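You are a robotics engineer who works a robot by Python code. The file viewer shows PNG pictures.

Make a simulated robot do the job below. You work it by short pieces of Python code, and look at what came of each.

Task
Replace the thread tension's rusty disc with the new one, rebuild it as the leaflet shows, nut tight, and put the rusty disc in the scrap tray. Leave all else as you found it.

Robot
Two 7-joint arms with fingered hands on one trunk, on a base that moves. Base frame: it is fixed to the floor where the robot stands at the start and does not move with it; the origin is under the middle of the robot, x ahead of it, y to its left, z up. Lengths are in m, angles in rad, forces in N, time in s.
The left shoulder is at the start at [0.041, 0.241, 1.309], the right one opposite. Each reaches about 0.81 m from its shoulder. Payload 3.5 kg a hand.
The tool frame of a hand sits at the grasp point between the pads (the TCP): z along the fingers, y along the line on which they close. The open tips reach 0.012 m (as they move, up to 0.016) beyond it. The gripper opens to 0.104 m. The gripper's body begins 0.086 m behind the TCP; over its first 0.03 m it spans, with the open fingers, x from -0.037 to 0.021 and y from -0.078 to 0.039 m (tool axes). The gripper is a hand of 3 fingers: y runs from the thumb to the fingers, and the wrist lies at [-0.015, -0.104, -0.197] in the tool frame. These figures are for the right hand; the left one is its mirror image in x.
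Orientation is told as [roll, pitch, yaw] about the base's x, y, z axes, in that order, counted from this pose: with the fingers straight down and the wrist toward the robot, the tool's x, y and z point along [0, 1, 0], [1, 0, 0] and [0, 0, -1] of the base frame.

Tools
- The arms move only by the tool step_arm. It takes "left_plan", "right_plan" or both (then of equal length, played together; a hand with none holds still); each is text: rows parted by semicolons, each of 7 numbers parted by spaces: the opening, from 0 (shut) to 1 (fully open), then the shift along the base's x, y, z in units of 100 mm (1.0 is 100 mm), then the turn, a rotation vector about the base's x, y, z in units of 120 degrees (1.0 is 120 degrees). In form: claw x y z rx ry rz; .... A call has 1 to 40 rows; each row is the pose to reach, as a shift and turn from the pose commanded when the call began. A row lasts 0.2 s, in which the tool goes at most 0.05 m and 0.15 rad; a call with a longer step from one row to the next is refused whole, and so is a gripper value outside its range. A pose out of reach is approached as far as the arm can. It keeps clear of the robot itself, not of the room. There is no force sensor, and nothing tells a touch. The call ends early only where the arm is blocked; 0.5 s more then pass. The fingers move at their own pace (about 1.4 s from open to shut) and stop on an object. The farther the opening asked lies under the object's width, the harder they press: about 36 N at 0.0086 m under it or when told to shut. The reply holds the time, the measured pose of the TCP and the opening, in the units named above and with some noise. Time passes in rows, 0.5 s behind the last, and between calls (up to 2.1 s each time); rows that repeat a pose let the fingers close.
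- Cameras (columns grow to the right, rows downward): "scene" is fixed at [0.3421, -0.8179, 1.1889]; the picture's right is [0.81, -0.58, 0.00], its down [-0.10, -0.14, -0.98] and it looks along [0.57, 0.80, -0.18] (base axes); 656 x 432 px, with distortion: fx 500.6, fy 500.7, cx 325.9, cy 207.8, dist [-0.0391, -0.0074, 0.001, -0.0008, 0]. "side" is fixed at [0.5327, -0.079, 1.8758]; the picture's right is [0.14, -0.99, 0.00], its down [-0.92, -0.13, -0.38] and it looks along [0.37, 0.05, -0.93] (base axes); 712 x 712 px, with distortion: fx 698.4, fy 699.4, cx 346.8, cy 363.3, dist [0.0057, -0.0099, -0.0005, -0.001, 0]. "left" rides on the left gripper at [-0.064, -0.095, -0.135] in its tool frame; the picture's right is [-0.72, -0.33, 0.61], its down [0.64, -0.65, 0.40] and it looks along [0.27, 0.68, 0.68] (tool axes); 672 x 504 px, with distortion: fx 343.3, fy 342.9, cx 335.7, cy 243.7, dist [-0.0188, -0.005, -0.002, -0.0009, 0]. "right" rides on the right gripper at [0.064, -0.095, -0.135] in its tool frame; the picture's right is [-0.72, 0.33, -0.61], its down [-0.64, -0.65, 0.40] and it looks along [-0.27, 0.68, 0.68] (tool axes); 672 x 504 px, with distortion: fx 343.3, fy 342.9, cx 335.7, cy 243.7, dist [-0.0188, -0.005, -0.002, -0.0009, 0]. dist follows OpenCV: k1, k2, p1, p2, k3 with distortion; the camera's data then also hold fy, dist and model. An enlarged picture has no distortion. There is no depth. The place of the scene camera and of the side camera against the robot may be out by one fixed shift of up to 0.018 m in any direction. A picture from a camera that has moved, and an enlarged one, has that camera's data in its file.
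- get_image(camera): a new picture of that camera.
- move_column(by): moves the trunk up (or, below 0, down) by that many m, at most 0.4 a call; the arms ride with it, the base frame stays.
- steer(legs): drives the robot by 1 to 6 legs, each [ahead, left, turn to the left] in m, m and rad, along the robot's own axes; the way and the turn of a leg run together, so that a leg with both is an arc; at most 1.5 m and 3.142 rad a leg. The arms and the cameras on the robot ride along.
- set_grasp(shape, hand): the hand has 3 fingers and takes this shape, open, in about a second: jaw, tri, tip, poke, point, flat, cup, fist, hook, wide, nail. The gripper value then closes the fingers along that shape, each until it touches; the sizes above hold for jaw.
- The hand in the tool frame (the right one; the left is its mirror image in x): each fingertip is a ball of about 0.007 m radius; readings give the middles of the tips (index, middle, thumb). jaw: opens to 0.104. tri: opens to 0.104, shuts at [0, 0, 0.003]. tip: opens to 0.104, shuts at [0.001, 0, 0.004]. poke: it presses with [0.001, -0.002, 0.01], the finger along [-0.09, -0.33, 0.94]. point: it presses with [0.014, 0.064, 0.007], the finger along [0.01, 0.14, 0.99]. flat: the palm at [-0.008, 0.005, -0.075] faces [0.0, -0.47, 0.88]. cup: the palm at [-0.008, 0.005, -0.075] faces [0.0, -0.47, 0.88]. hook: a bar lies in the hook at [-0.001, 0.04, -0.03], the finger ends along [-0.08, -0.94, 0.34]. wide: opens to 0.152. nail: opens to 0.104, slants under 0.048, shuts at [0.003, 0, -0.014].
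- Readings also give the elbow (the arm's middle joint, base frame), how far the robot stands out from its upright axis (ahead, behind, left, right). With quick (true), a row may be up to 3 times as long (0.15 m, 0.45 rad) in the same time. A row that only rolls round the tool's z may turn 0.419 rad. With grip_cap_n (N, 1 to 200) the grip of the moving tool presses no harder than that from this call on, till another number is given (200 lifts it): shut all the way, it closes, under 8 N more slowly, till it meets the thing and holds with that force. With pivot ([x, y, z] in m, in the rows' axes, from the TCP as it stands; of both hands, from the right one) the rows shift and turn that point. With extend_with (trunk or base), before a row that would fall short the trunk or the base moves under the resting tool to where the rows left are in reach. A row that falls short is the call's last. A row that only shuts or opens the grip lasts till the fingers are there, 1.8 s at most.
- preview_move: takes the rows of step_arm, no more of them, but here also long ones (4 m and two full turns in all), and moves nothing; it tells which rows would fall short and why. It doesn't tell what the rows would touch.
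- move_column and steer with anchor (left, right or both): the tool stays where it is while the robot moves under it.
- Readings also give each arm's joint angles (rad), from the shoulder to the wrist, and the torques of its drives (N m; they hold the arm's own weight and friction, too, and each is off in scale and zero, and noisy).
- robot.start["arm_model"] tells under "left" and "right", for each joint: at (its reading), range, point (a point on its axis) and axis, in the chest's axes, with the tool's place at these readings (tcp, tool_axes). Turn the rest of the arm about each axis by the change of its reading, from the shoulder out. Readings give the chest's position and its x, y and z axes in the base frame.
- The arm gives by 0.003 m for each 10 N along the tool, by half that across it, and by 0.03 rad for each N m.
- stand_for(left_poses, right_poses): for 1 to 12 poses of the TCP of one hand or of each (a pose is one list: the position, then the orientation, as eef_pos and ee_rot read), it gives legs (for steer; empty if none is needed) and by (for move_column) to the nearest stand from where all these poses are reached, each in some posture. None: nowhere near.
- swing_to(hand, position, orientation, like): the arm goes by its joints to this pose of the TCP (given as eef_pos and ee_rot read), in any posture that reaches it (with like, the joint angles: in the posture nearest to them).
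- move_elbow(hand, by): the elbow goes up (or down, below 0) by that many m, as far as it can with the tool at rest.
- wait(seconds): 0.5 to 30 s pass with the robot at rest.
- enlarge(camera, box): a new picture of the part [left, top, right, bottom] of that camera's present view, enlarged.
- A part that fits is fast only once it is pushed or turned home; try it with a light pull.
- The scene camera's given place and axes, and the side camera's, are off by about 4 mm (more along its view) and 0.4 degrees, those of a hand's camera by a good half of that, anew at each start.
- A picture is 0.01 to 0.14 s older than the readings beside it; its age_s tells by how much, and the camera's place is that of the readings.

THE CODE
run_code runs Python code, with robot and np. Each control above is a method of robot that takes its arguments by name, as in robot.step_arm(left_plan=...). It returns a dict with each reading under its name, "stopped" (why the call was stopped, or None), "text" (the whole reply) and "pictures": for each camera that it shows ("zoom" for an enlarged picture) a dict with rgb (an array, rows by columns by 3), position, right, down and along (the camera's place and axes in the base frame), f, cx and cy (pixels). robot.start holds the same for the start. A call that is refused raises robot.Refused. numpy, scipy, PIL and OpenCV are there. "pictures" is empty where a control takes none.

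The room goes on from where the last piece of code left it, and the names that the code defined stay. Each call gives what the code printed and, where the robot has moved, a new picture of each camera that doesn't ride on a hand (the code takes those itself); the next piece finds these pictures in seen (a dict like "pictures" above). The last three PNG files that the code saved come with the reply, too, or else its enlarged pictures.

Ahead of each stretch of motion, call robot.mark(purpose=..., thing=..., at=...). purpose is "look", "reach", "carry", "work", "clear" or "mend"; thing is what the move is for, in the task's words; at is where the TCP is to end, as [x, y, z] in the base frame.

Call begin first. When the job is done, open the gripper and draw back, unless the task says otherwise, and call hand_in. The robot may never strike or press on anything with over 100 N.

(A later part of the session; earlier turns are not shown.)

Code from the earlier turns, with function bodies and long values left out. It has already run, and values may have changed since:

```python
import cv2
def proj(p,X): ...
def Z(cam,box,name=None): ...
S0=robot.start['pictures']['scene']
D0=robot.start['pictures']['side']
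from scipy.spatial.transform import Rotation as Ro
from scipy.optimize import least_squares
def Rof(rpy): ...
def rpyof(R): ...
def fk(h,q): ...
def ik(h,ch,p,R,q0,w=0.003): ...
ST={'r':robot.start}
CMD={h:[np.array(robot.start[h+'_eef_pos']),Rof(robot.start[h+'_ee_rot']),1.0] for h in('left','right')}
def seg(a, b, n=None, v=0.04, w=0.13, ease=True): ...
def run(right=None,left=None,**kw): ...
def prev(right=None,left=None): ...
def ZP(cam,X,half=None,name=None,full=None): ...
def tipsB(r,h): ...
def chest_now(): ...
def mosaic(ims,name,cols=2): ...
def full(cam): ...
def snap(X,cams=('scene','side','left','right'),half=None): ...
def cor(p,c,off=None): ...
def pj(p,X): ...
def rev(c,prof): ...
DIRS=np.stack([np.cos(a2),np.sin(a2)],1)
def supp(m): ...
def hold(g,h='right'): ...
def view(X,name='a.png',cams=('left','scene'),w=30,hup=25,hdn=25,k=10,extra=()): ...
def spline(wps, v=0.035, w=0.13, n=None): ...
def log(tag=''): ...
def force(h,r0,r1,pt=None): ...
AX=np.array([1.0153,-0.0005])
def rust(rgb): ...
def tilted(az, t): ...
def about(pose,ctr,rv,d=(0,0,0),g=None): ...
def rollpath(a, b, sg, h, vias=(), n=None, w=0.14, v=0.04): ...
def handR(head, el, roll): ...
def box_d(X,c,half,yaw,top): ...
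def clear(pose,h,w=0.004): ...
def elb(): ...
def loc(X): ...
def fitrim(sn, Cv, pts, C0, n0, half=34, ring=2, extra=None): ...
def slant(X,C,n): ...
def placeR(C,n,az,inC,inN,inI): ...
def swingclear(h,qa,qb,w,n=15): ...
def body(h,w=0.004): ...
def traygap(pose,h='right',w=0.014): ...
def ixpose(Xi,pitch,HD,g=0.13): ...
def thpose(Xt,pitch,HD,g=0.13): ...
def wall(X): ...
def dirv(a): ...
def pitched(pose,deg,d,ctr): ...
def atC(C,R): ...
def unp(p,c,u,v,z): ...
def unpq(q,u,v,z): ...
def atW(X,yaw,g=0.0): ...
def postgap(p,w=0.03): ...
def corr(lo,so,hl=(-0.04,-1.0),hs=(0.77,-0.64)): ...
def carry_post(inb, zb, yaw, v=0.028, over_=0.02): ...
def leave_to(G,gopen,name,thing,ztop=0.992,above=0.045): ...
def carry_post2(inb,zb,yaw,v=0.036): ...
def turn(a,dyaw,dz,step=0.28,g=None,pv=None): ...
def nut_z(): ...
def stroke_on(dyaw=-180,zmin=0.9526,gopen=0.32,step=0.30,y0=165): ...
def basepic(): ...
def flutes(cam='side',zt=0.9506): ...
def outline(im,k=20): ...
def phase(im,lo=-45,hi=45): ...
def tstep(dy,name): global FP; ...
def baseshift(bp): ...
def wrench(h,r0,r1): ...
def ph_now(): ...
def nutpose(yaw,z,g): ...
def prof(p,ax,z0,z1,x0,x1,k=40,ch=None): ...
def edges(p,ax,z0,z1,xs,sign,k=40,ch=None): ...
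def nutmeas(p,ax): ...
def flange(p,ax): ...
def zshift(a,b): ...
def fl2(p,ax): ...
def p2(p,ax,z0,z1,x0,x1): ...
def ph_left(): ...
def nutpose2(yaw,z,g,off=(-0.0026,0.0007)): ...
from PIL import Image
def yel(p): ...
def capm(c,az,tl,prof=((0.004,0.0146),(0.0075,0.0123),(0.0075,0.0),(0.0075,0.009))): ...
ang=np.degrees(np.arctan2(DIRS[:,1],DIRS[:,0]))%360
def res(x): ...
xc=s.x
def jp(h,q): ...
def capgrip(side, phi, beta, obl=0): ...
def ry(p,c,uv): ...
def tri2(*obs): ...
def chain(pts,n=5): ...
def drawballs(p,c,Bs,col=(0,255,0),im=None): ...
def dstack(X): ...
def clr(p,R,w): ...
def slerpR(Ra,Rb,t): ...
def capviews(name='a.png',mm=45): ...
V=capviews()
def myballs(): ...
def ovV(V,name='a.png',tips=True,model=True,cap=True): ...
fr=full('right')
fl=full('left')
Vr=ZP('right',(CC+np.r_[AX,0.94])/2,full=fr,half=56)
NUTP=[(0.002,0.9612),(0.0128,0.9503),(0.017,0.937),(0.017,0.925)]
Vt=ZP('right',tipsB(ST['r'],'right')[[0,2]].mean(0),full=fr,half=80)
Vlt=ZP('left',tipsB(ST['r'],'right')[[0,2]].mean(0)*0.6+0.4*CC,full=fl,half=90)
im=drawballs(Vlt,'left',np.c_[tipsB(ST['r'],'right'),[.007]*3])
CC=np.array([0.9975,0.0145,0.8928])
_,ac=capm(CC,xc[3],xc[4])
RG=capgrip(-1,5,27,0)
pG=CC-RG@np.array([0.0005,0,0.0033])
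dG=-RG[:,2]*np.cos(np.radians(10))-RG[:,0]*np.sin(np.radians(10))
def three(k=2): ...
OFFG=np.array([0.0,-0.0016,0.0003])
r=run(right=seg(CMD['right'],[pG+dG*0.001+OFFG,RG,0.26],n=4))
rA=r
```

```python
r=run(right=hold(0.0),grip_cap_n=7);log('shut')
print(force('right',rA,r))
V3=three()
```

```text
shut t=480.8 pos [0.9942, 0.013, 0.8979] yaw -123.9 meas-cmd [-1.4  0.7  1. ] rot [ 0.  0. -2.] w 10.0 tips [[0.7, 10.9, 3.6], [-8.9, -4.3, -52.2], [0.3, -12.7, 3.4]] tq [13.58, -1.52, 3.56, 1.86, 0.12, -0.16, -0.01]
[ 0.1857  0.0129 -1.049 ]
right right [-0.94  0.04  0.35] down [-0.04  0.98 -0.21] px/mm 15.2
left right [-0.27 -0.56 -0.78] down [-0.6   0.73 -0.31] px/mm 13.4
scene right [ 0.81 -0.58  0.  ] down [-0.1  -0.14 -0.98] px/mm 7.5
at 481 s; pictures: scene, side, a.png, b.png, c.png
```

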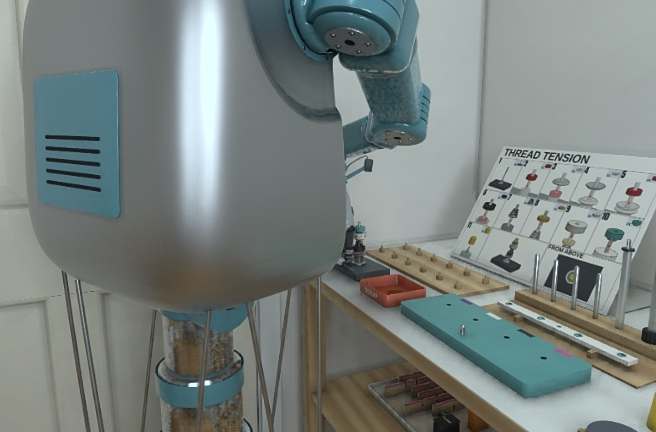

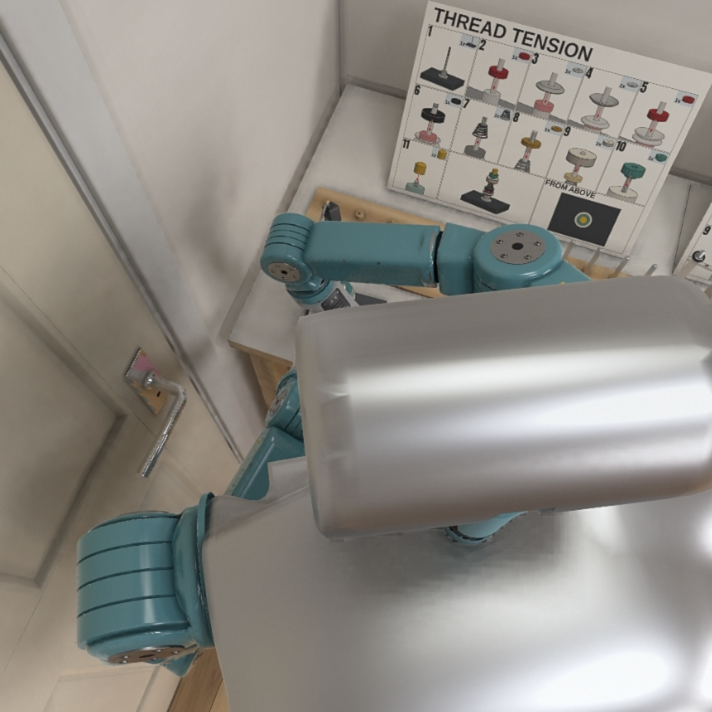

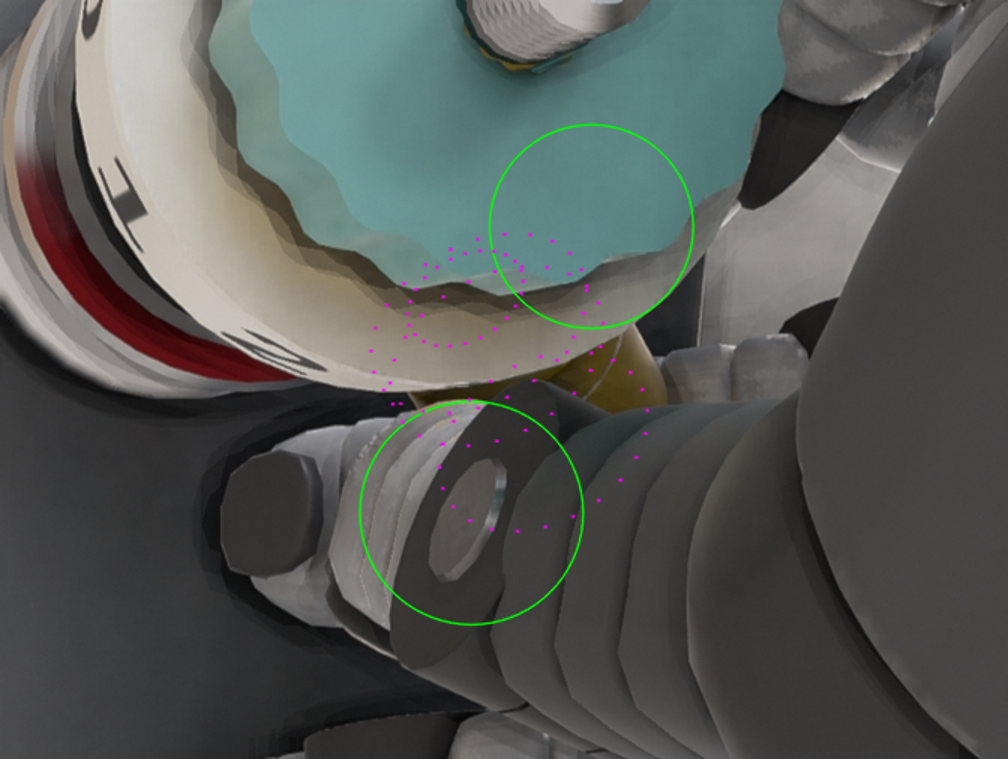

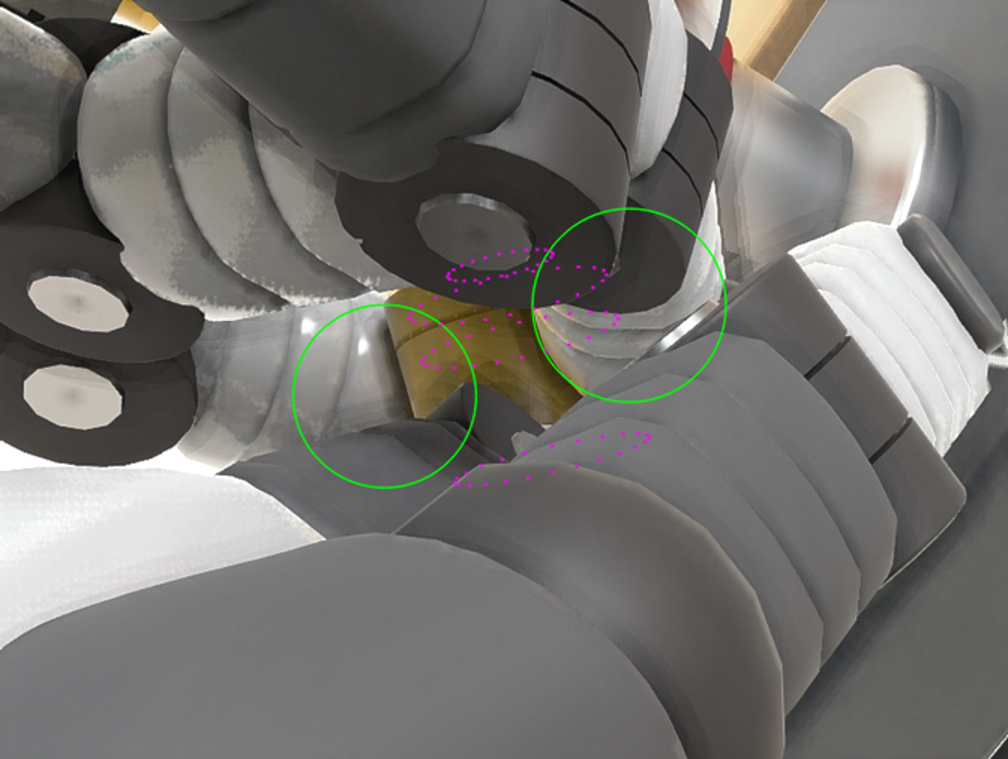

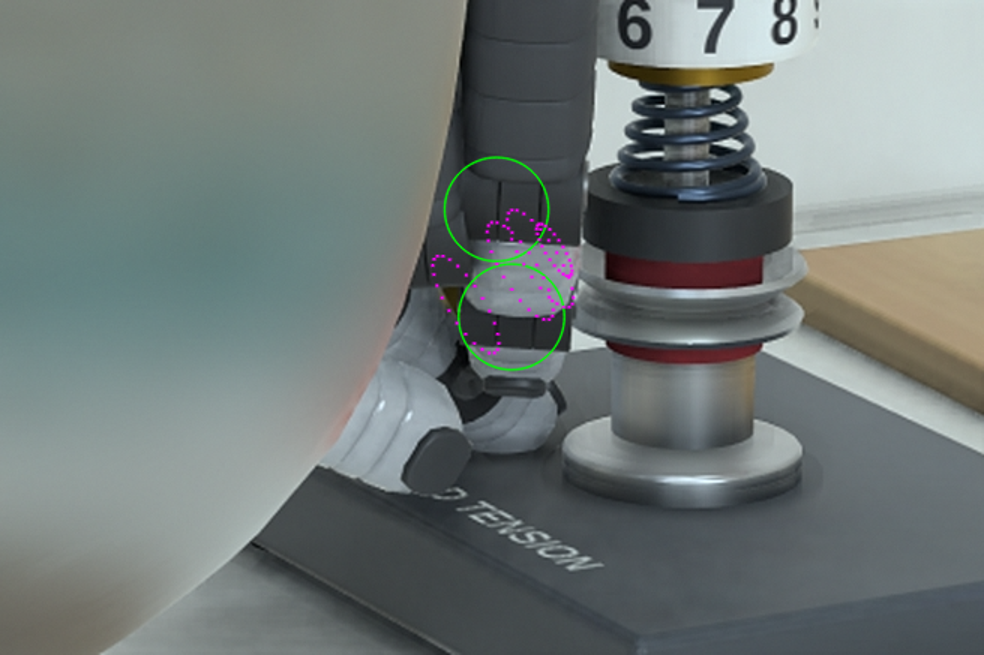

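```python
def tri0(a,b):
    A=np.zeros((3,3));bb=np.zeros(3)
    for p,uv in((S0,a),(D0,b)):
        d=p['along']+p['right']*(uv[0]-p['cx'])/p['f']+p['down']*(uv[1]-p['cy'])/p['f'];d=d/np.linalg.norm(d);M=np.eye(3)-np.outer(d,d);A+=M;bb+=M@p['position']
    return np.linalg.solve(A,bb)
print('leaflet TL',tri0((503,147),(428,2)).round(3),'TR',tri0((654,161),(711,70)).round(3),'BL',tri0((451,257),(388,189)).round(3))
a_t=RG.T@ac;c_t=np.array([-0.001,-0.0009,0.0042]);print(a_t)
def placeRot(psi,a_t=a_t):
    h=np.array([np.cos(np.radians(psi)),np.sin(np.radians(psi)),0]);y=np.array([h[1],-h[0],0])
    # tool frame vectors: a_t -> z ; tool y made square to a_t -> y
    yt=np.array([0,1.,0])-a_t*a_t[1];yt/=np.linalg.norm(yt)
    return np.c_[np.array([0,0,1.]),y,np.cross([0,0,1.],y)]@np.c_[a_t,yt,np.cross(a_t,yt)].T
ch=chest_now();q_now=np.array(ST['r']['right_joint angles'])
def carry_wps(psi):
    RP=placeRot(psi);pH=np.r_[AX,0.961+0.008+0.0073]-RP@c_t
    p0,R0,_=CMD['right']
    d20=-RG[:,2]*np.cos(np.radians(20))-RG[:,0]*np.sin(np.radians(20))
    Rm=Rof(np.radians([0,8,170]));Rm2=slerpR(Rof(np.radians([0,0,psi-90+35])),placeRot(psi+35),0.45)
    return [[p0,R0,0],[p0+d20*0.015,R0,0],[p0+d20*0.015+dG*0.04,R0,0],[np.array([0.975,0.003,0.975]),slerpR(R0,Rm,0.3),0],[np.array([0.99,-0.003,1.0]),Rm,0],[np.array([1.005,-0.005,1.005]),Rm2,0],[pH+[0,0,0.02],slerpR(Rm2,RP,0.9),0],[pH,RP,0]]
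for psi in(135,150):
    rows=spline(carry_wps(psi),v=0.02,w=0.135);q=q_now
    for i,x in enumerate(rows):
        a,b=clr(x[0],x[1],0.010);q,e,_=ik('right',ch,x[0],x[1],q)
        cp=x[0]+x[1]@c_t
        if i%2==0 or i==len(rows)-1: print(x[0].round(3),'%.0f %.0f cap %.0f'%(a.min()*1e3,b.min()*1e3,dstack(cp[None])[0]*1e3),'wr',(x[0]+x[1]@[-0.015,-0.104,-0.197]).round(2),'elb',(ch[1]@fk('right',q)[2][3]+ch[0]).round(2),'%.4f'%e,q.round(2))
    print(len(rows),prev(right=rows)[:300])
```

```text
leaflet TL [ 1.423 -0.068  1.12 ] TR [ 1.325 -0.455  1.128] BL [ 1.279 -0.041  0.857]
[ 0.8678 -0.     -0.4969]
[0.991 0.012 0.903] 5 3 cap 13 wr [0.97 0.06 1.12] elb [ 0.93 -0.21  1.19] 0.0000 [ 1.23 -0.18 -1.66  0.97  1.29 -1.63 -2.53]
[0.974 0.009 0.935] 12 12 cap 25 wr [0.95 0.05 1.15] elb [ 0.94 -0.22  1.2 ] 0.0000 [ 1.28 -0.13 -1.63  1.14  1.33 -1.7  -2.41]
[0.973 0.004 0.965] 18 33 cap 31 wr [0.98 0.05 1.18] elb [ 0.95 -0.23  1.21] 0.0000 [ 1.3  -0.11 -1.53  1.14  1.42 -1.76 -2.24]
[0.978 0.002 0.979] 21 45 cap 34 wr [1.01 0.04 1.2 ] elb [ 0.95 -0.23  1.21] 0.0000 [ 1.3  -0.09 -1.44  1.08  1.49 -1.76 -2.08]
[ 0.983 -0.     0.988] 23 55 cap 36 wr [1.03 0.03 1.2 ] elb [ 0.96 -0.24  1.21] 0.0000 [ 1.29 -0.06 -1.37  1.05  1.55 -1.74 -1.9 ]
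[ 0.987 -0.002  0.994] 25 62 cap 38 wr [1.06 0.01 1.21] elb [ 0.96 -0.25  1.21] 0.0000 [ 1.27 -0.03 -1.3   1.01  1.6  -1.7  -1.73]
[ 0.991 -0.003  0.998] 27 67 cap 39 wr [ 1.08 -0.01  1.2 ] elb [ 0.96 -0.26  1.2 ] 0.0000 [ 1.25  0.01 -1.25  0.99  1.64 -1.65 -1.54]
[ 0.994 -0.003  1.001] 29 71 cap 39 wr [ 1.1  -0.03  1.2 ] elb [ 0.97 -0.27  1.2 ] 0.0000 [ 1.23  0.05 -1.2   1.    1.67 -1.59 -1.33]
[ 0.996 -0.004  1.002] 31 74 cap 40 wr [ 1.11 -0.05  1.19] elb [ 0.97 -0.29  1.19] 0.0000 [ 1.19  0.11 -1.16  1.05  1.69 -1.51 -1.11]
[ 0.999 -0.004  1.003] 32 77 cap 40 wr [ 1.11 -0.07  1.19] elb [ 0.97 -0.31  1.18] 0.0000 [ 1.15  0.17 -1.13  1.12  1.68 -1.42 -0.88]
[ 1.004 -0.004  1.004] 32 80 cap 39 wr [ 1.11 -0.05  1.19] elb [ 0.97 -0.3   1.19] 0.0000 [ 1.2   0.12 -1.16  1.04  1.67 -1.48 -0.98]
[ 1.006 -0.004  1.004] 32 80 cap 39 wr [ 1.1  -0.03  1.2 ] elb [ 0.97 -0.27  1.2 ] 0.0000 [ 1.25  0.05 -1.21  0.97  1.65 -1.57 -1.19]
[ 1.007 -0.004  1.003] 32 80 cap 39 wr [ 1.09 -0.    1.21] elb [ 0.97 -0.26  1.21] 0.0000 [ 1.29 -0.   -1.27  0.95  1.61 -1.63 -1.39]
[ 1.008 -0.004  1.003] 31 80 cap 38 wr [1.07 0.01 1.22] elb [ 0.96 -0.25  1.22] 0.0000 [ 1.32 -0.03 -1.33  0.99  1.56 -1.68 -1.56]
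[ 1.009 -0.004  1.003] 29 80 cap 38 wr [1.04 0.02 1.22] elb [ 0.96 -0.25  1.23] 0.0000 [ 1.34 -0.03 -1.39  1.07  1.5  -1.7  -1.7 ]
[ 1.01  -0.004  1.003] 28 80 cap 38 wr [1.01 0.03 1.22] elb [ 0.97 -0.25  1.23] 0.0000 [ 1.36 -0.02 -1.45  1.19  1.44 -1.7  -1.84]
[ 1.011 -0.004  1.003] 26 81 cap 38 wr [0.98 0.02 1.22] elb [ 0.97 -0.26  1.23] 0.0000 [ 1.38  0.01 -1.52  1.33  1.36 -1.68 -1.96]
[ 1.011 -0.004  1.002] 25 83 cap 38 wr [0.95 0.01 1.22] elb [ 0.98 -0.27  1.24] 0.0000 [ 1.4   0.05 -1.59  1.47  1.27 -1.65 -2.08]
[ 1.012 -0.003  1.002] 24 86 cap 38 wr [ 0.93 -0.01  1.21] elb [ 0.98 -0.28  1.24] 0.0000 [ 1.43  0.09 -1.66  1.62  1.16 -1.61 -2.2 ]
[ 1.013 -0.003  1.002] 23 87 cap 38 wr [ 0.91 -0.03  1.2 ] elb [ 0.99 -0.3   1.25] 0.0000 [ 1.45  0.15 -1.74  1.75  1.03 -1.54 -2.32]
[ 1.013 -0.003  1.001] 23 89 cap 38 wr [ 0.9  -0.06  1.19] elb [ 0.99 -0.31  1.26] 0.0000 [ 1.48  0.21 -1.83  1.87  0.88 -1.45 -2.44]
[ 1.014 -0.003  1.001] 23 90 cap 38 wr [ 0.9  -0.09  1.17] elb [ 1.   -0.33  1.26] 0.0000 [ 1.51  0.28 -1.93  1.96  0.71 -1.34 -2.56]
[ 1.014 -0.003  1.   ] 23 88 cap 37 wr [ 0.9  -0.12  1.15] elb [ 1.   -0.36  1.27] 0.0000 [ 1.54  0.35 -2.02  2.02  0.52 -1.2  -2.69]
[ 1.015 -0.003  1.   ] 24 87 cap 37 wr [ 0.92 -0.15  1.14] elb [ 1.   -0.38  1.27] 0.0000 [ 1.56  0.42 -2.1   2.03  0.32 -1.02 -2.81]
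[ 1.016 -0.003  0.999] 24 85 cap 36 wr [ 0.94 -0.17  1.12] elb [ 1.   -0.4   1.27] 0.0000 [ 1.56  0.49 -2.17  2.    0.12 -0.8  -2.91]
[ 1.016 -0.003  0.998] 25 84 cap 35 wr [ 0.97 -0.19  1.11] elb [ 1.   -0.42  1.27] 0.0000 [ 1.57  0.53 -2.21  1.92 -0.12 -0.56 -2.95]
[ 1.017 -0.002  0.997] 25 84 cap 33 wr [ 1.  -0.2  1.1] elb [ 1.   -0.43  1.26] 0.0000 [ 1.51  0.58 -2.15  1.8  -0.41 -0.3  -2.95]
[ 1.018 -0.002  0.995] 25 82 cap 31 wr [ 1.04 -0.2   1.09] elb [ 0.98 -0.45  1.22] 0.0001 [ 1.31  0.63 -1.87  1.65 -0.77  0.04 -2.95]
[ 1.018 -0.002  0.987] 17 77 cap 23 wr [ 1.07 -0.2   1.08] elb [ 0.91 -0.43  1.09] 0.0023 [ 0.69  0.47 -0.89  1.47 -1.49  0.76 -2.95]
[ 1.018 -0.002  0.979] 10 71 cap 15 wr [ 1.07 -0.2   1.06] elb [ 0.89 -0.42  1.08] 0.0029 [ 0.61  0.42 -0.78  1.46 -1.56  0.81 -2.95]
Traceback (most recent call last):
  File "code255", line 26, in <module>
    print(len(rows),prev(right=rows)[:300])
                    ~~~~^^^^^^^^^^^^
  File "code8", line 41, in prev
    return robot.preview_move(**pl)['text']
           ~~~~~~~~~~~~~~~~~~^^^^^^
Refused: the rows must be a list of 1 to 40 entries
at 481 s; pictures: none, as the robot has not moved
```

```python
def qspline(wps,v=0.03,w=0.135,n=None):
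    qs=[Ro.from_matrix(x[1]).as_quat() for x in wps]
    for i in range(1,len(qs)):
        if qs[i]@qs[i-1]<0: qs[i]=-qs[i]
    Y=np.c_[[x[0] for x in wps],qs,[x[2] for x in wps]]
    for _ in range(4):
        new=[Y[0]]
        for i in range(len(Y)-1):
            if i>0: new.append(0.75*Y[i]+0.25*Y[i+1])
            if i<len(Y)-2: new.append(0.25*Y[i]+0.75*Y[i+1])
        new.append(Y[-1]);Y=np.array(new);Y[:,3:7]/=np.linalg.norm(Y[:,3:7],axis=1)[:,None]
    d=np.maximum(np.linalg.norm(np.diff(Y[:,:3],axis=0),axis=1)/v,2*np.linalg.norm(np.diff(Y[:,3:7],axis=0),axis=1)/w)+1e-9
    s=np.r_[0,np.cumsum(d)]
    if n is None: n=int(np.ceil(s[-1]+1.5))
    inc=np.ones(n)
    if n>4: inc[0]=inc[-1]=0.4;inc[1]=inc[-2]=0.85
    t=np.cumsum(inc)/inc.sum()*s[-1]
    Yi=np.stack([np.interp(t,s,Y[:,j]) for j in range(8)],1)
    return [[y[:3],Ro.from_quat(y[3:7]).as_matrix(),float(np.clip(y[7],0,1))] for y in Yi]
def carry_wps(psi):
    RP=placeRot(psi);pH=np.r_[AX,0.961+0.009+0.0073]-RP@c_t
    p0,R0,_=CMD['right']
    d20=-RG[:,2]*np.cos(np.radians(20))-RG[:,0]*np.sin(np.radians(20))
    Rm=slerpR(R0,RP,0.5)
    return [[p0,R0,0],[p0+d20*0.012,R0,0],[p0+d20*0.015+dG*0.04,R0,0],[np.array([0.975,0.003,0.98]),slerpR(R0,Rm,0.25),0],[np.array([0.995,-0.002,1.0]),Rm,0],[pH+[0,0,0.022],slerpR(Rm,RP,0.85),0],[pH,RP,0]]
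for psi in(150,):
    print(np.degrees(Ro.from_matrix(placeRot(psi)@CMD['right'][1].T).as_rotvec()))
    rows=qspline(carry_wps(psi),v=0.015,w=0.135);q=q_now
    for i,x in enumerate(rows):
        a,b=clr(x[0],x[1],0.010);q,e,_=ik('right',ch,x[0],x[1],q)
        cp=x[0]+x[1]@c_t
        if i%2==0 or i==len(rows)-1: print(x[0].round(3),'%.0f %.0f cap %.0f'%(a.min()*1e3,b.min()*1e3,dstack(cp[None])[0]*1e3),'wr',(x[0]+x[1]@[-0.015,-0.104,-0.197]).round(2),'elb',(ch[1]@fk('right',q)[2][3]+ch[0]).round(2),'%.4f'%e,q.round(2))
    print(len(rows),prev(right=rows[:40])[:400])
```

```text
[ 47.9666 -64.8232 153.9569]
[0.992 0.012 0.902] 5 3 cap 11 wr [0.97 0.06 1.12] elb [ 0.93 -0.21  1.19] 0.0000 [ 1.23 -0.18 -1.66  0.96  1.29 -1.63 -2.54]
[0.979 0.01  0.925] 9 8 cap 21 wr [0.96 0.05 1.14] elb [ 0.94 -0.22  1.2 ] 0.0000 [ 1.26 -0.15 -1.64  1.1   1.31 -1.68 -2.45]
[0.971 0.006 0.953] 20 24 cap 30 wr [0.94 0.04 1.17] elb [ 0.95 -0.23  1.21] 0.0000 [ 1.31 -0.08 -1.63  1.3   1.3  -1.71 -2.41]
[0.975 0.004 0.974] 25 43 cap 34 wr [0.91 0.01 1.19] elb [ 0.97 -0.26  1.23] 0.0000 [ 1.37  0.01 -1.67  1.54  1.21 -1.67 -2.48]
[0.979 0.002 0.983] 24 54 cap 38 wr [ 0.9  -0.02  1.19] elb [ 0.98 -0.28  1.24] 0.0000 [ 1.41  0.11 -1.72  1.73  1.08 -1.59 -2.59]
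[0.984 0.001 0.989] 23 63 cap 38 wr [ 0.89 -0.06  1.19] elb [ 0.99 -0.31  1.24] 0.0000 [ 1.44  0.2  -1.79  1.87  0.93 -1.47 -2.71]
[ 0.989 -0.     0.993] 21 68 cap 39 wr [ 0.9  -0.09  1.17] elb [ 1.   -0.34  1.25] 0.0000 [ 1.46  0.31 -1.86  1.98  0.76 -1.32 -2.84]
[ 0.993 -0.001  0.997] 21 73 cap 39 wr [ 0.91 -0.13  1.16] elb [ 1.   -0.37  1.27] 0.0000 [ 1.52  0.39 -1.98  2.03  0.6  -1.1  -2.95]
[ 0.998 -0.002  0.999] 23 77 cap 39 wr [ 0.93 -0.16  1.15] elb [ 1.   -0.38  1.29] 0.0000 [ 1.64  0.43 -2.16  2.03  0.39 -0.82 -2.95]
[ 1.003 -0.002  1.001] 25 80 cap 39 wr [ 0.96 -0.18  1.13] elb [ 1.  -0.4  1.3] 0.0000 [ 1.67  0.48 -2.26  1.96  0.13 -0.56 -2.95]
[ 1.008 -0.002  1.001] 27 83 cap 39 wr [ 1.   -0.19  1.12] elb [ 1.   -0.42  1.29] 0.0000 [ 1.62  0.53 -2.23  1.84 -0.17 -0.3  -2.95]
[ 1.012 -0.001  1.001] 28 86 cap 38 wr [ 1.04 -0.2   1.1 ] elb [ 0.99 -0.43  1.25] 0.0001 [ 1.45  0.6  -2.02  1.68 -0.52  0.02 -2.95]
[ 1.016 -0.001  0.998] 28 86 cap 35 wr [ 1.08 -0.2   1.09] elb [ 0.96 -0.44  1.17] 0.0002 [ 1.05  0.59 -1.43  1.46 -1.01  0.51 -2.95]
[ 1.018 -0.001  0.985] 15 78 cap 21 wr [ 1.11 -0.18  1.07] elb [ 0.91 -0.39  1.09] 0.0250 [ 0.7   0.35 -0.75  1.38 -1.57  1.03 -2.95]
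[ 1.018 -0.001  0.98 ] 10 74 cap 16 wr [ 1.12 -0.18  1.07] elb [ 0.91 -0.4   1.09] 0.0344 [ 0.72  0.36 -0.79  1.38 -1.57  1.03 -2.95]
28 right hand would fall short: row 27, 28 (row 27: joint 7 at its end (1 is at the shoulder); short by 0.009 m and 0.105 rad; another posture of the arm reaches the last pose; with extend_with the robot looks for a place from which the rows are in reach)
right fingertips at the last pose, as now bent (base frame): [[1.021, 0.01, 0.979], [1.06, -0.03, 0.999], [1.01, -0.011, 0.979]]
at 481 s; pictures: scene, side
```

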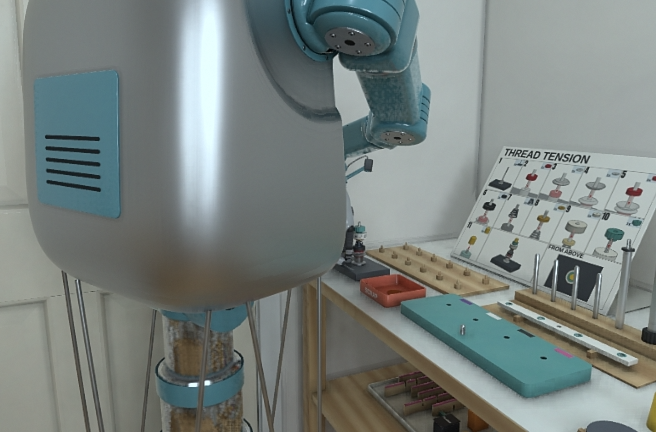

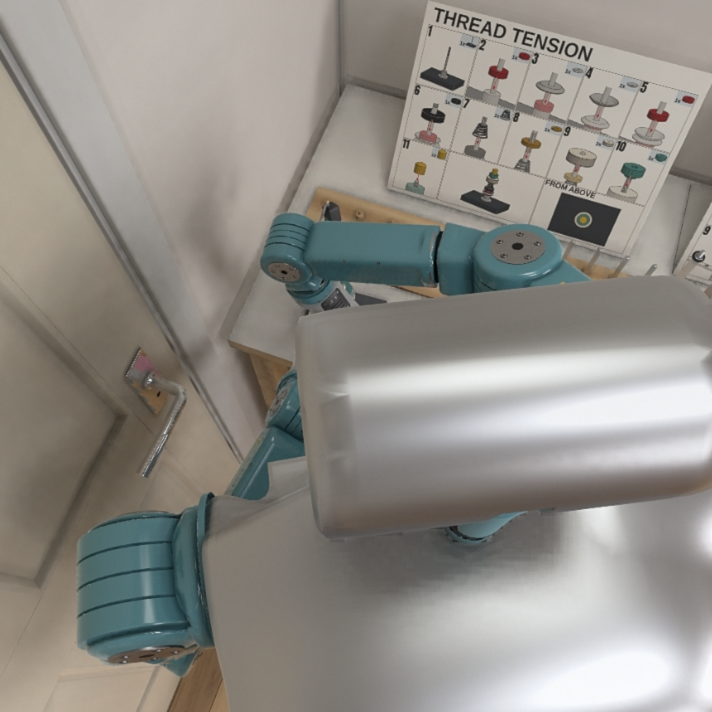

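```python
def carry_wps(psi):
    RP=placeRot(psi);pH=np.r_[AX,0.961+0.010+0.0073]-RP@c_t
    p0,R0,_=CMD['right']
    d20=-RG[:,2]*np.cos(np.radians(20))-RG[:,0]*np.sin(np.radians(20))
    Rm=Rof(np.radians([-8,12,150]))
    return [[p0,R0,0],[p0+d20*0.012,R0,0],[p0+d20*0.015+dG*0.045,R0,0],[np.array([0.972,0.003,0.985]),slerpR(R0,Rm,0.2),0],[np.array([0.995,-0.002,1.002]),Rm,0],[pH+[0,0,0.022],slerpR(Rm,RP,0.85),0],[pH,RP,0]]
for psi in(150,):
    print(np.degrees(rpyof(placeRot(psi))))
    rows=qspline(carry_wps(psi),v=0.015,w=0.135);q=q_now
    for i,x in enumerate(rows):
        a,b=clr(x[0],x[1],0.010);q,e,_=ik('right',ch,x[0],x[1],q)
        cp=x[0]+x[1]@c_t
        if i%2==0 or i==len(rows)-1: print(x[0].round(3),'%.0f %.0f cap %.0f'%(a.min()*1e3,b.min()*1e3,dstack(cp[None])[0]*1e3),'wr',(x[0]+x[1]@[-0.015,-0.104,-0.197]).round(2),'cam',(x[0]+x[1]@[0.064,-0.095,-0.135]).round(2),'%.4f'%e,q.round(2))
    print(len(rows),prev(right=rows[:40])[:400])
```

```text
[60.2018  0.     60.    ]
[0.992 0.012 0.902] 5 3 cap 11 wr [0.97 0.06 1.12] cam [1.05 0.02 1.07] 0.0000 [ 1.23 -0.18 -1.66  0.96  1.29 -1.63 -2.54]
[0.979 0.01  0.926] 9 8 cap 21 wr [0.96 0.05 1.14] cam [1.03 0.01 1.09] 0.0000 [ 1.26 -0.14 -1.64  1.1   1.31 -1.68 -2.45]
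[0.969 0.006 0.954] 20 22 cap 32 wr [0.95 0.05 1.17] cam [1.03 0.01 1.12] 0.0000 [ 1.3  -0.11 -1.59  1.21  1.36 -1.73 -2.34]
[0.972 0.004 0.978] 27 42 cap 38 wr [0.97 0.04 1.2 ] cam [ 1.03 -0.02  1.14] 0.0000 [ 1.31 -0.06 -1.5   1.23  1.42 -1.75 -2.16]
[0.977 0.002 0.988] 28 51 cap 40 wr [1.   0.03 1.21] cam [ 1.04 -0.04  1.15] 0.0000 [ 1.29 -0.02 -1.42  1.24  1.46 -1.71 -1.96]
[0.983 0.001 0.993] 28 57 cap 40 wr [1.02 0.01 1.21] cam [ 1.04 -0.07  1.15] 0.0000 [ 1.27  0.04 -1.36  1.26  1.48 -1.65 -1.76]
[ 0.988 -0.     0.996] 28 63 cap 39 wr [ 1.03 -0.01  1.21] cam [ 1.03 -0.08  1.15] 0.0000 [ 1.24  0.09 -1.29  1.28  1.5  -1.58 -1.56]
[ 0.993 -0.001  0.999] 29 67 cap 38 wr [ 1.05 -0.03  1.21] cam [ 1.03 -0.1   1.14] 0.0000 [ 1.21  0.12 -1.23  1.26  1.53 -1.53 -1.39]
[ 0.997 -0.001  1.001] 29 72 cap 38 wr [ 1.08 -0.04  1.21] cam [ 1.03 -0.1   1.14] 0.0000 [ 1.18  0.14 -1.18  1.21  1.57 -1.49 -1.23]
[ 1.002 -0.002  1.002] 29 76 cap 38 wr [ 1.1  -0.06  1.19] cam [ 1.03 -0.11  1.14] 0.0000 [ 1.15  0.15 -1.12  1.14  1.63 -1.46 -1.09]
[ 1.006 -0.002  1.003] 29 80 cap 38 wr [ 1.12 -0.08  1.18] cam [ 1.03 -0.11  1.14] 0.0000 [ 1.12  0.17 -1.07  1.07  1.69 -1.43 -0.95]
[ 1.009 -0.002  1.003] 29 83 cap 38 wr [ 1.14 -0.1   1.16] cam [ 1.04 -0.11  1.14] 0.0000 [ 1.08  0.18 -1.01  1.02  1.76 -1.39 -0.81]
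[ 1.013 -0.001  1.002] 29 86 cap 37 wr [ 1.14 -0.12  1.14] cam [ 1.04 -0.12  1.13] 0.0000 [ 1.03  0.22 -0.97  1.01  1.81 -1.33 -0.65]
[ 1.016 -0.001  1.   ] 27 88 cap 35 wr [ 1.14 -0.15  1.11] cam [ 1.05 -0.12  1.13] 0.0000 [ 0.96  0.26 -0.93  1.04  1.85 -1.25 -0.47]
[ 1.018 -0.001  0.993] 21 84 cap 28 wr [ 1.13 -0.17  1.09] cam [ 1.05 -0.12  1.12] 0.0000 [ 0.88  0.31 -0.9   1.1   1.88 -1.13 -0.28]
[ 1.018 -0.001  0.981] 11 75 cap 17 wr [ 1.12 -0.18  1.07] cam [ 1.04 -0.13  1.1 ] 0.0000 [ 0.81  0.33 -0.89  1.13  1.89 -1.05 -0.17]
31 right hand would fall short: row 30 (row 30: the arm is stretched; short by 0.008 m and 5.637 rad; another posture of the arm reaches the last pose; with extend_with the robot looks for a place from which the rows are in reach)
right fingertips at the last pose, as now bent (base frame): [[1.021, 0.01, 0.98], [1.06, -0.03, 1.0], [1.01, -0.011, 0.98]]
at 481 s; pictures: scene, side
```

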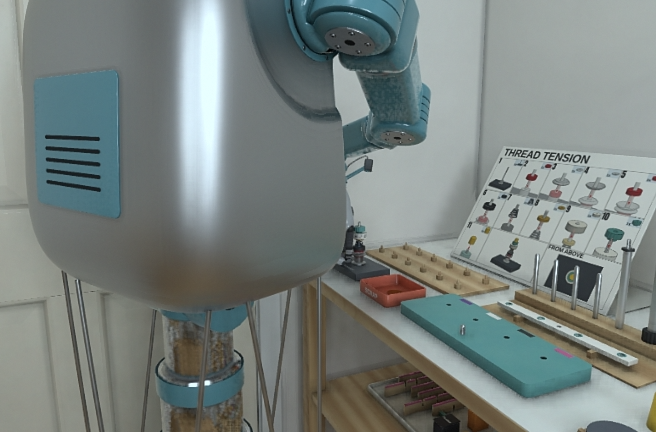

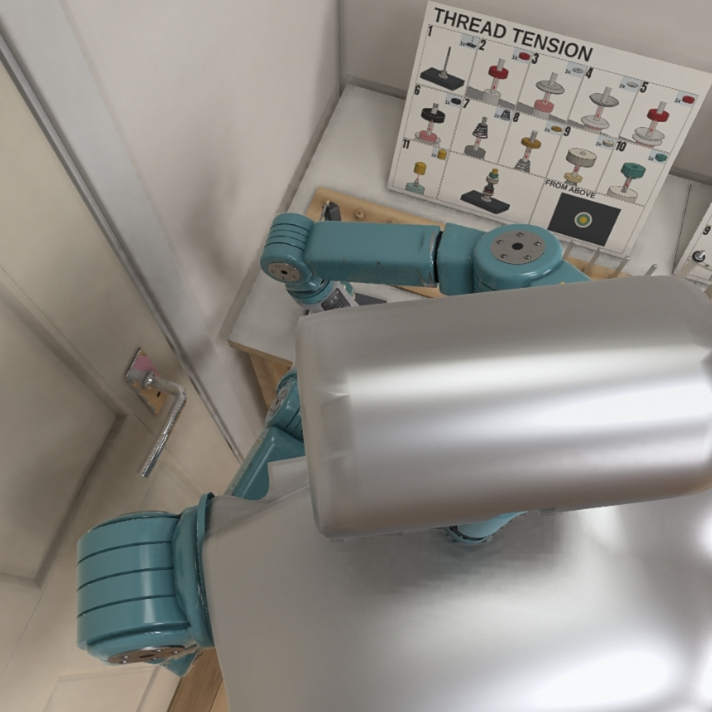

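```python
wp=carry_wps(150)
Rm=wp[4][1]
mid=[np.array([0.975,0.003,0.985]),slerpR(wp[0][1],Rm,0.25),0]
rows=qspline(wp[:3]+[mid],v=0.015,w=0.13)
robot.mark(purpose='mend',thing='cap',at=mid[0].tolist())
r=run(right=rows,grip_cap_n=8);log('lifted');print(len(rows))
cp=np.array(r['right_eef_pos'])+Rof(r['right_ee_rot'])@c_t
sn=snap(cp,cams=('right','left','scene','side'),half=40)
mosaic([sn[c]['rgb'] for c in sn],'a.png',2)
```

```text
lifted t=483.1 pos [0.9753, 0.0012, 0.9868] yaw -146.0 meas-cmd [ 0.3 -1.8  1.8] rot [-0.  2.  0.] w 9.3 tips [[1.4, 9.7, 4.3], [-9.4, -3.1, -55.2], [-0.9, -11.3, 3.2]] tq [13.25, -0.6, 4.75, 1.68, 0.3, -0.02, -0.08]
9
at 483 s; pictures: scene, side, a.png
```

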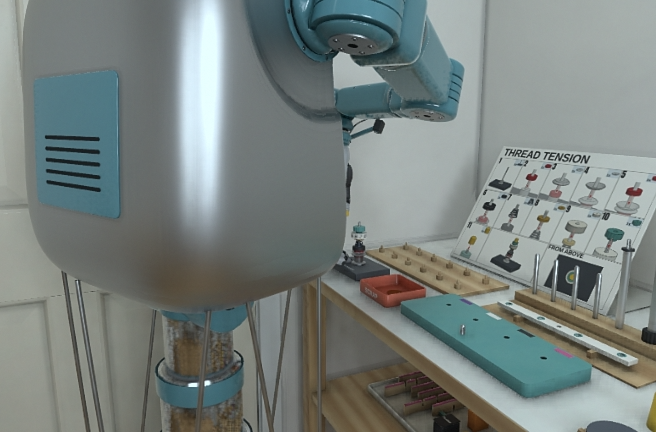

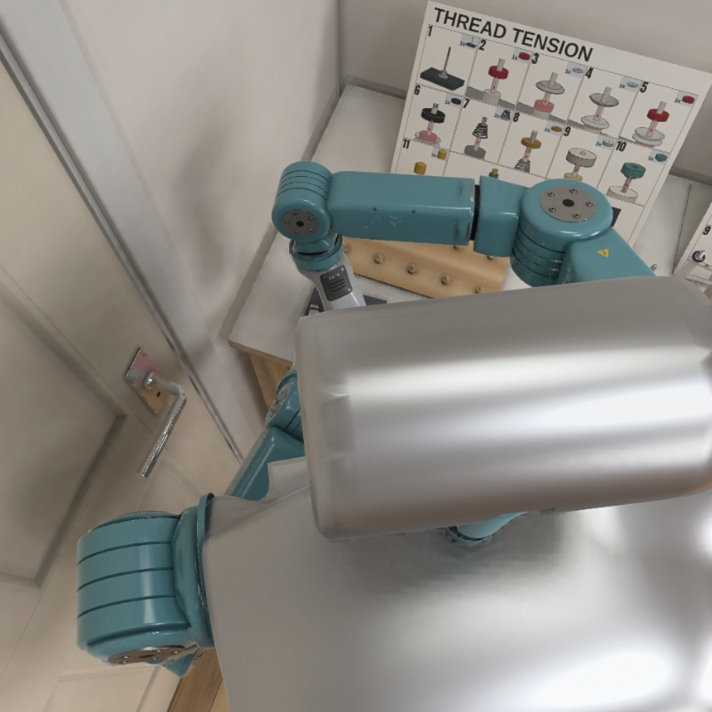

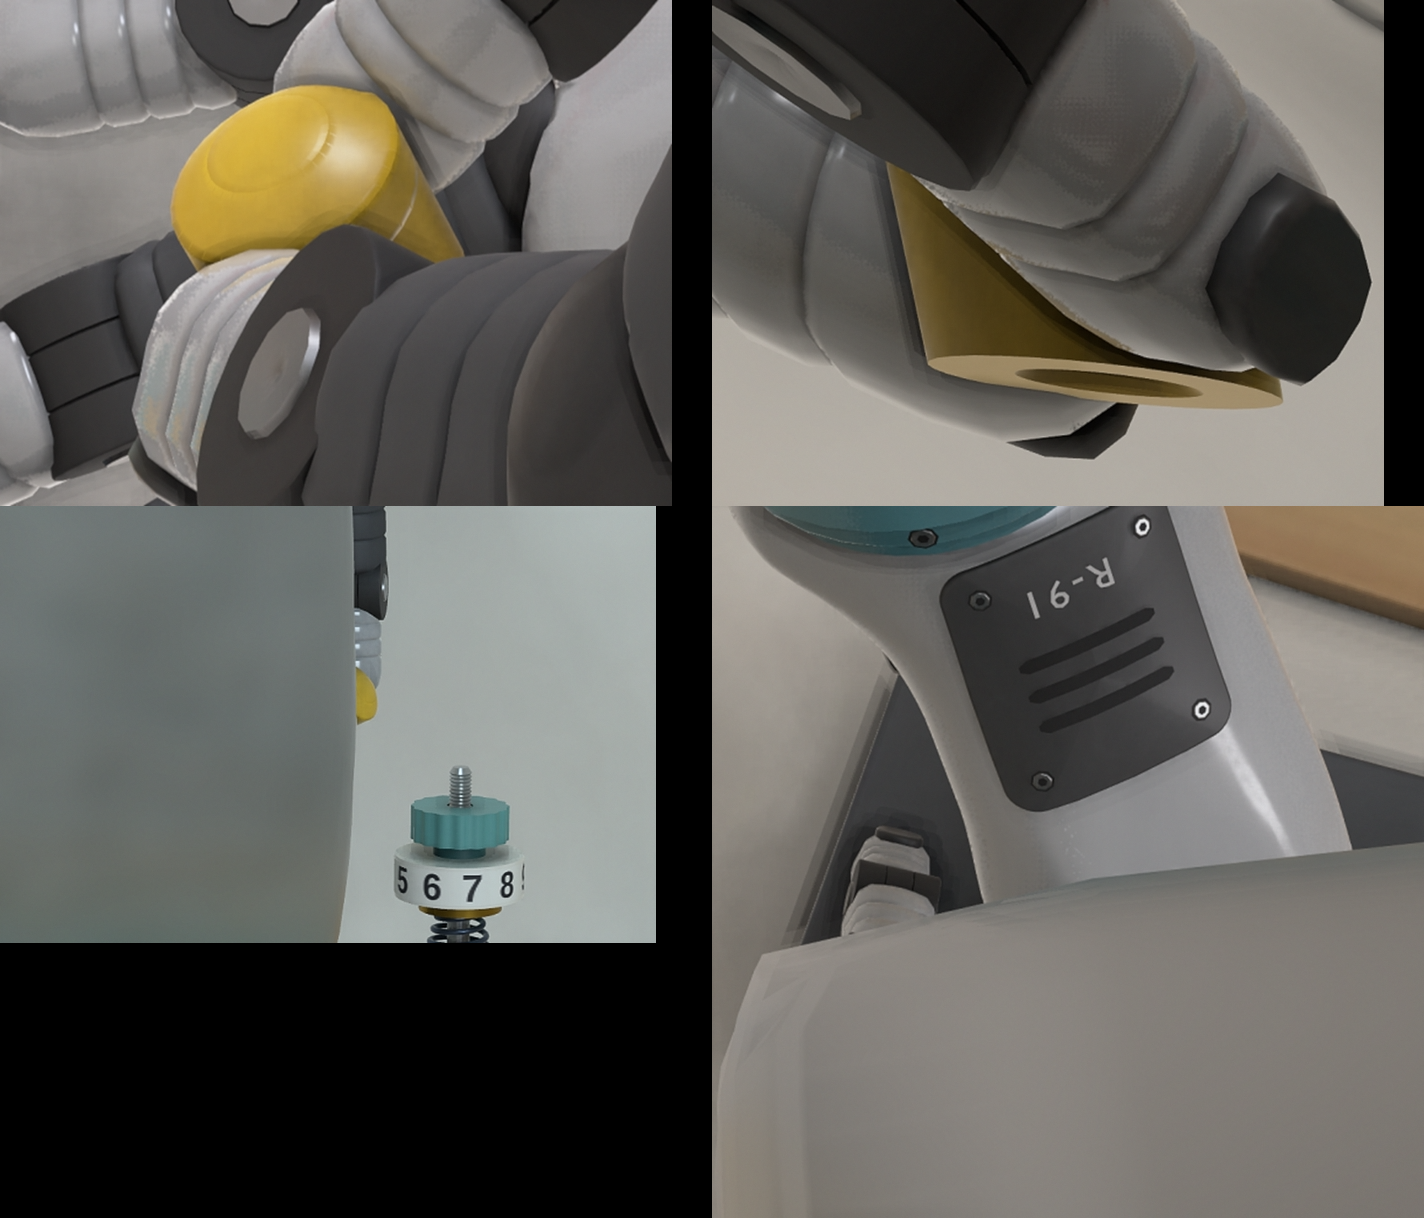

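```python
def ring(c,a,r_,z,n=180):
    a=a/np.linalg.norm(a);u=np.cross(a,[0.3,0.5,0.8]);u/=np.linalg.norm(u);v=np.cross(a,u);t=np.linspace(0,2*np.pi,n,endpoint=False)
    return c+a*(z-0.0073)+r_*(np.outer(np.cos(t),u)+np.outer(np.sin(t),v))
CAPR=[(0.0040,0.0146),(0.0075,0.0123),(0.0075,0.009),(0.0075,0.0),(0.0034,0.0)]
def capall(c,a): return np.concatenate([ring(c,a,*k,n=60) for k in CAPR])
def dcurve(uv,pts):
    a=uv;b=np.roll(uv,-1,0);d=b-a
    t=np.clip(((pts[:,None]-a)*d).sum(2)/(d*d).sum(1),0,1)
    return np.linalg.norm(pts[:,None]-a-t[...,None]*d,axis=2).min(1)
r=ST['r'];Rr=Rof(r['right_ee_rot']);pr=np.array(r['right_eef_pos'])
OBS=[('left',3,np.array([(926,361),(945,356),(990,354),(1060,356),(1130,362),(1282,399),(1270,404),(1225,408),(1150,406),(1060,397),(980,381),(940,369)])-[712,0]),
     ('left',4,np.array([(1016,375),(1050,369),(1120,372),(1180,381),(1203,391),(1170,396),(1100,394),(1040,385)])-[712,0]),
     ('right',0,np.array([(208,172),(222,138),(260,108),(305,97),(328,108),(329,135),(300,168),(255,189),(222,190)]))]
mk=yel(sn['right']);sp=supp(mk);vd=(ang>175)&(ang<335)
def res(x):
    c=x[:3];a=np.r_[x[3],x[4],-np.sqrt(1-x[3]**2-x[4]**2)];cw=pr+Rr@c;aw=Rr@a;o=[]
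    for cam,k,pts in OBS:
        q=cor(sn[cam],cam);sc=((cw-q['position'])@q['along'])/q['f']*1000
        off=x[5:7]/sc if cam=='left' else 0
        o.append(dcurve(pj(q,ring(cw,aw,*CAPR[k]))+off,pts.astype(float))*sc*(0.5 if k in(0,4) else 1))
    q=cor(sn['right'],'right');sc=((cw-q['position'])@q['along'])/q['f']*1000
    o.append((((pj(q,capall(cw,aw))@DIRS.T).max(0)-sp)*sc)[vd]*0.7)
    return np.r_[np.concatenate(o),x[5:7]*0.1,(c-c_t)*1000*[0.02,0.2,0.02]]
s=least_squares(res,np.r_[c_t,a_t[:2],0,0],x_scale=[.001]*3+[.03]*2+[1,1])
x=s.x;c1=x[:3];a1=np.r_[x[3],x[4],-np.sqrt(1-x[3]**2-x[4]**2)];print(c1*1000,a1,x[5:],np.sqrt(np.mean(s.fun**2)),np.degrees(np.arccos(a1@a_t)))
ims=[]
for cam in('right','left'):
    q=cor(sn[cam],cam);im=np.ascontiguousarray(sn[cam]['rgb']).copy();sc=((pr-q['position'])@q['along'])/q['f']*1000
    for t in pj(q,capall(pr+Rr@c1,Rr@a1))+(x[5:7]/sc if cam=='left' else 0): cv2.circle(im,(int(t[0]*16),int(t[1]*16)),16,(255,0,255),-1,cv2.LINE_AA,4)
    ims.append(im)
mosaic(ims,'a.png',2)
```

```text
[ 1.2945 -1.2523  4.89  ] [ 0.8861  0.0334 -0.4623] [-1.3278  0.8297] 0.1000505499071544 2.9511482138027842
at 483 s; pictures: a.png
```

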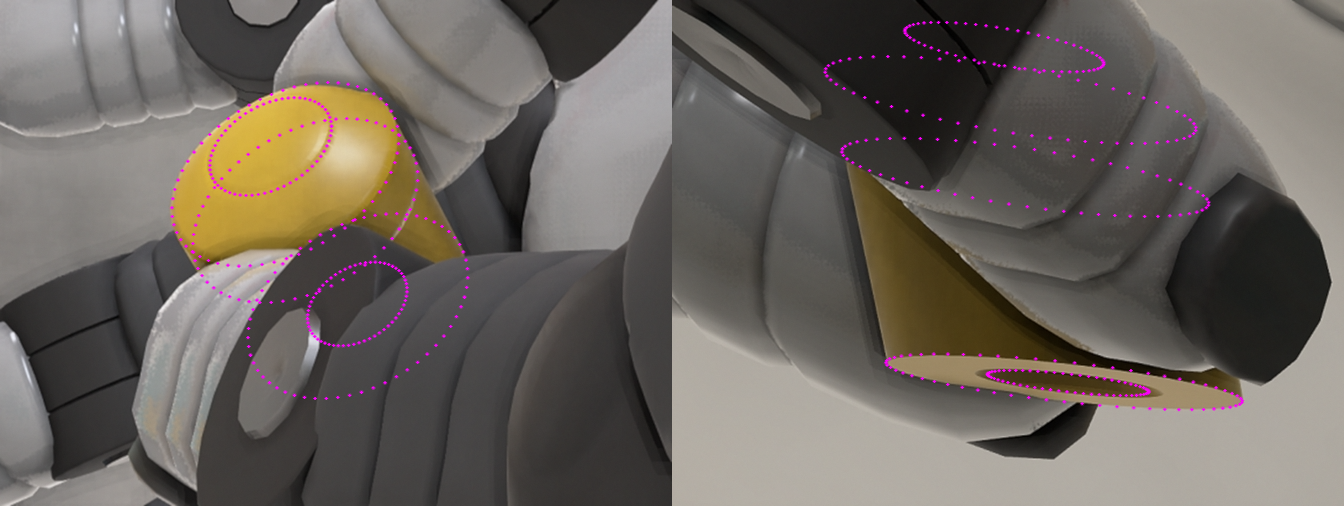

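```python
a_t=a1.copy();c_t=c1.copy()
RP=placeRot(150,a_t);pH=np.r_[AX+[0,-0.0012],0.961+0.009+0.0073]-RP@c_t
rows=qspline([CMD['right'],[np.array([0.993,-0.001,1.0]),Rm,0],[pH+[0,0,0.02],slerpR(Rm,RP,0.85),0],[pH,RP,0]],v=0.015,w=0.135)
print(len(rows),np.degrees(np.linalg.norm(Ro.from_matrix(RP@CMD['right'][1].T).as_rotvec())),min(clr(x[0],x[1],0.01)[0].min() for x in rows))
t=prev(right=rows);print(t[:200])
assert t.startswith('every row')
robot.mark(purpose='carry',thing='cap',at=pH.tolist())
r=run(right=rows);log('hover')
X=np.r_[AX,0.968]
def capnow():
    r=ST['r'];R=Rof(r['right_ee_rot']);return np.array(r['right_eef_pos'])+R@c_t,R@a_t
sn=view(X,'a.png',cams=('left','scene','right','side'),w=30,hup=25,hdn=25,k=10);print(capnow())
```

```text
25 167.72982200053846 0.009108009977380734
every row is in reach
right fingertips at the last pose, as now bent (base frame): [[1.022, 0.007, 0.978], [1.064, -0.033, 0.996], [1.012, -0.012, 0.977]]
hover t=488.7 pos [1.0194, -0.0026, 0.978] yaw 59.7 meas-cmd [-0.8  0.5 -0.5] rot [ 3. -6. -5.] w 9.3 tips [[1.4, 9.7, 4.3], [-9.4, -3.1, -55.2], [-0.2, -11.9, 2.4]] tq [13.46, 0.71, 3.75, 3.66, 0.79, 0.15, -0.1]
(array([ 1.0145, -0.0012,  0.9768]), array([-0.0062, -0.0029,  1.    ]))
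at 489 s; pictures: scene, side, a.png
```

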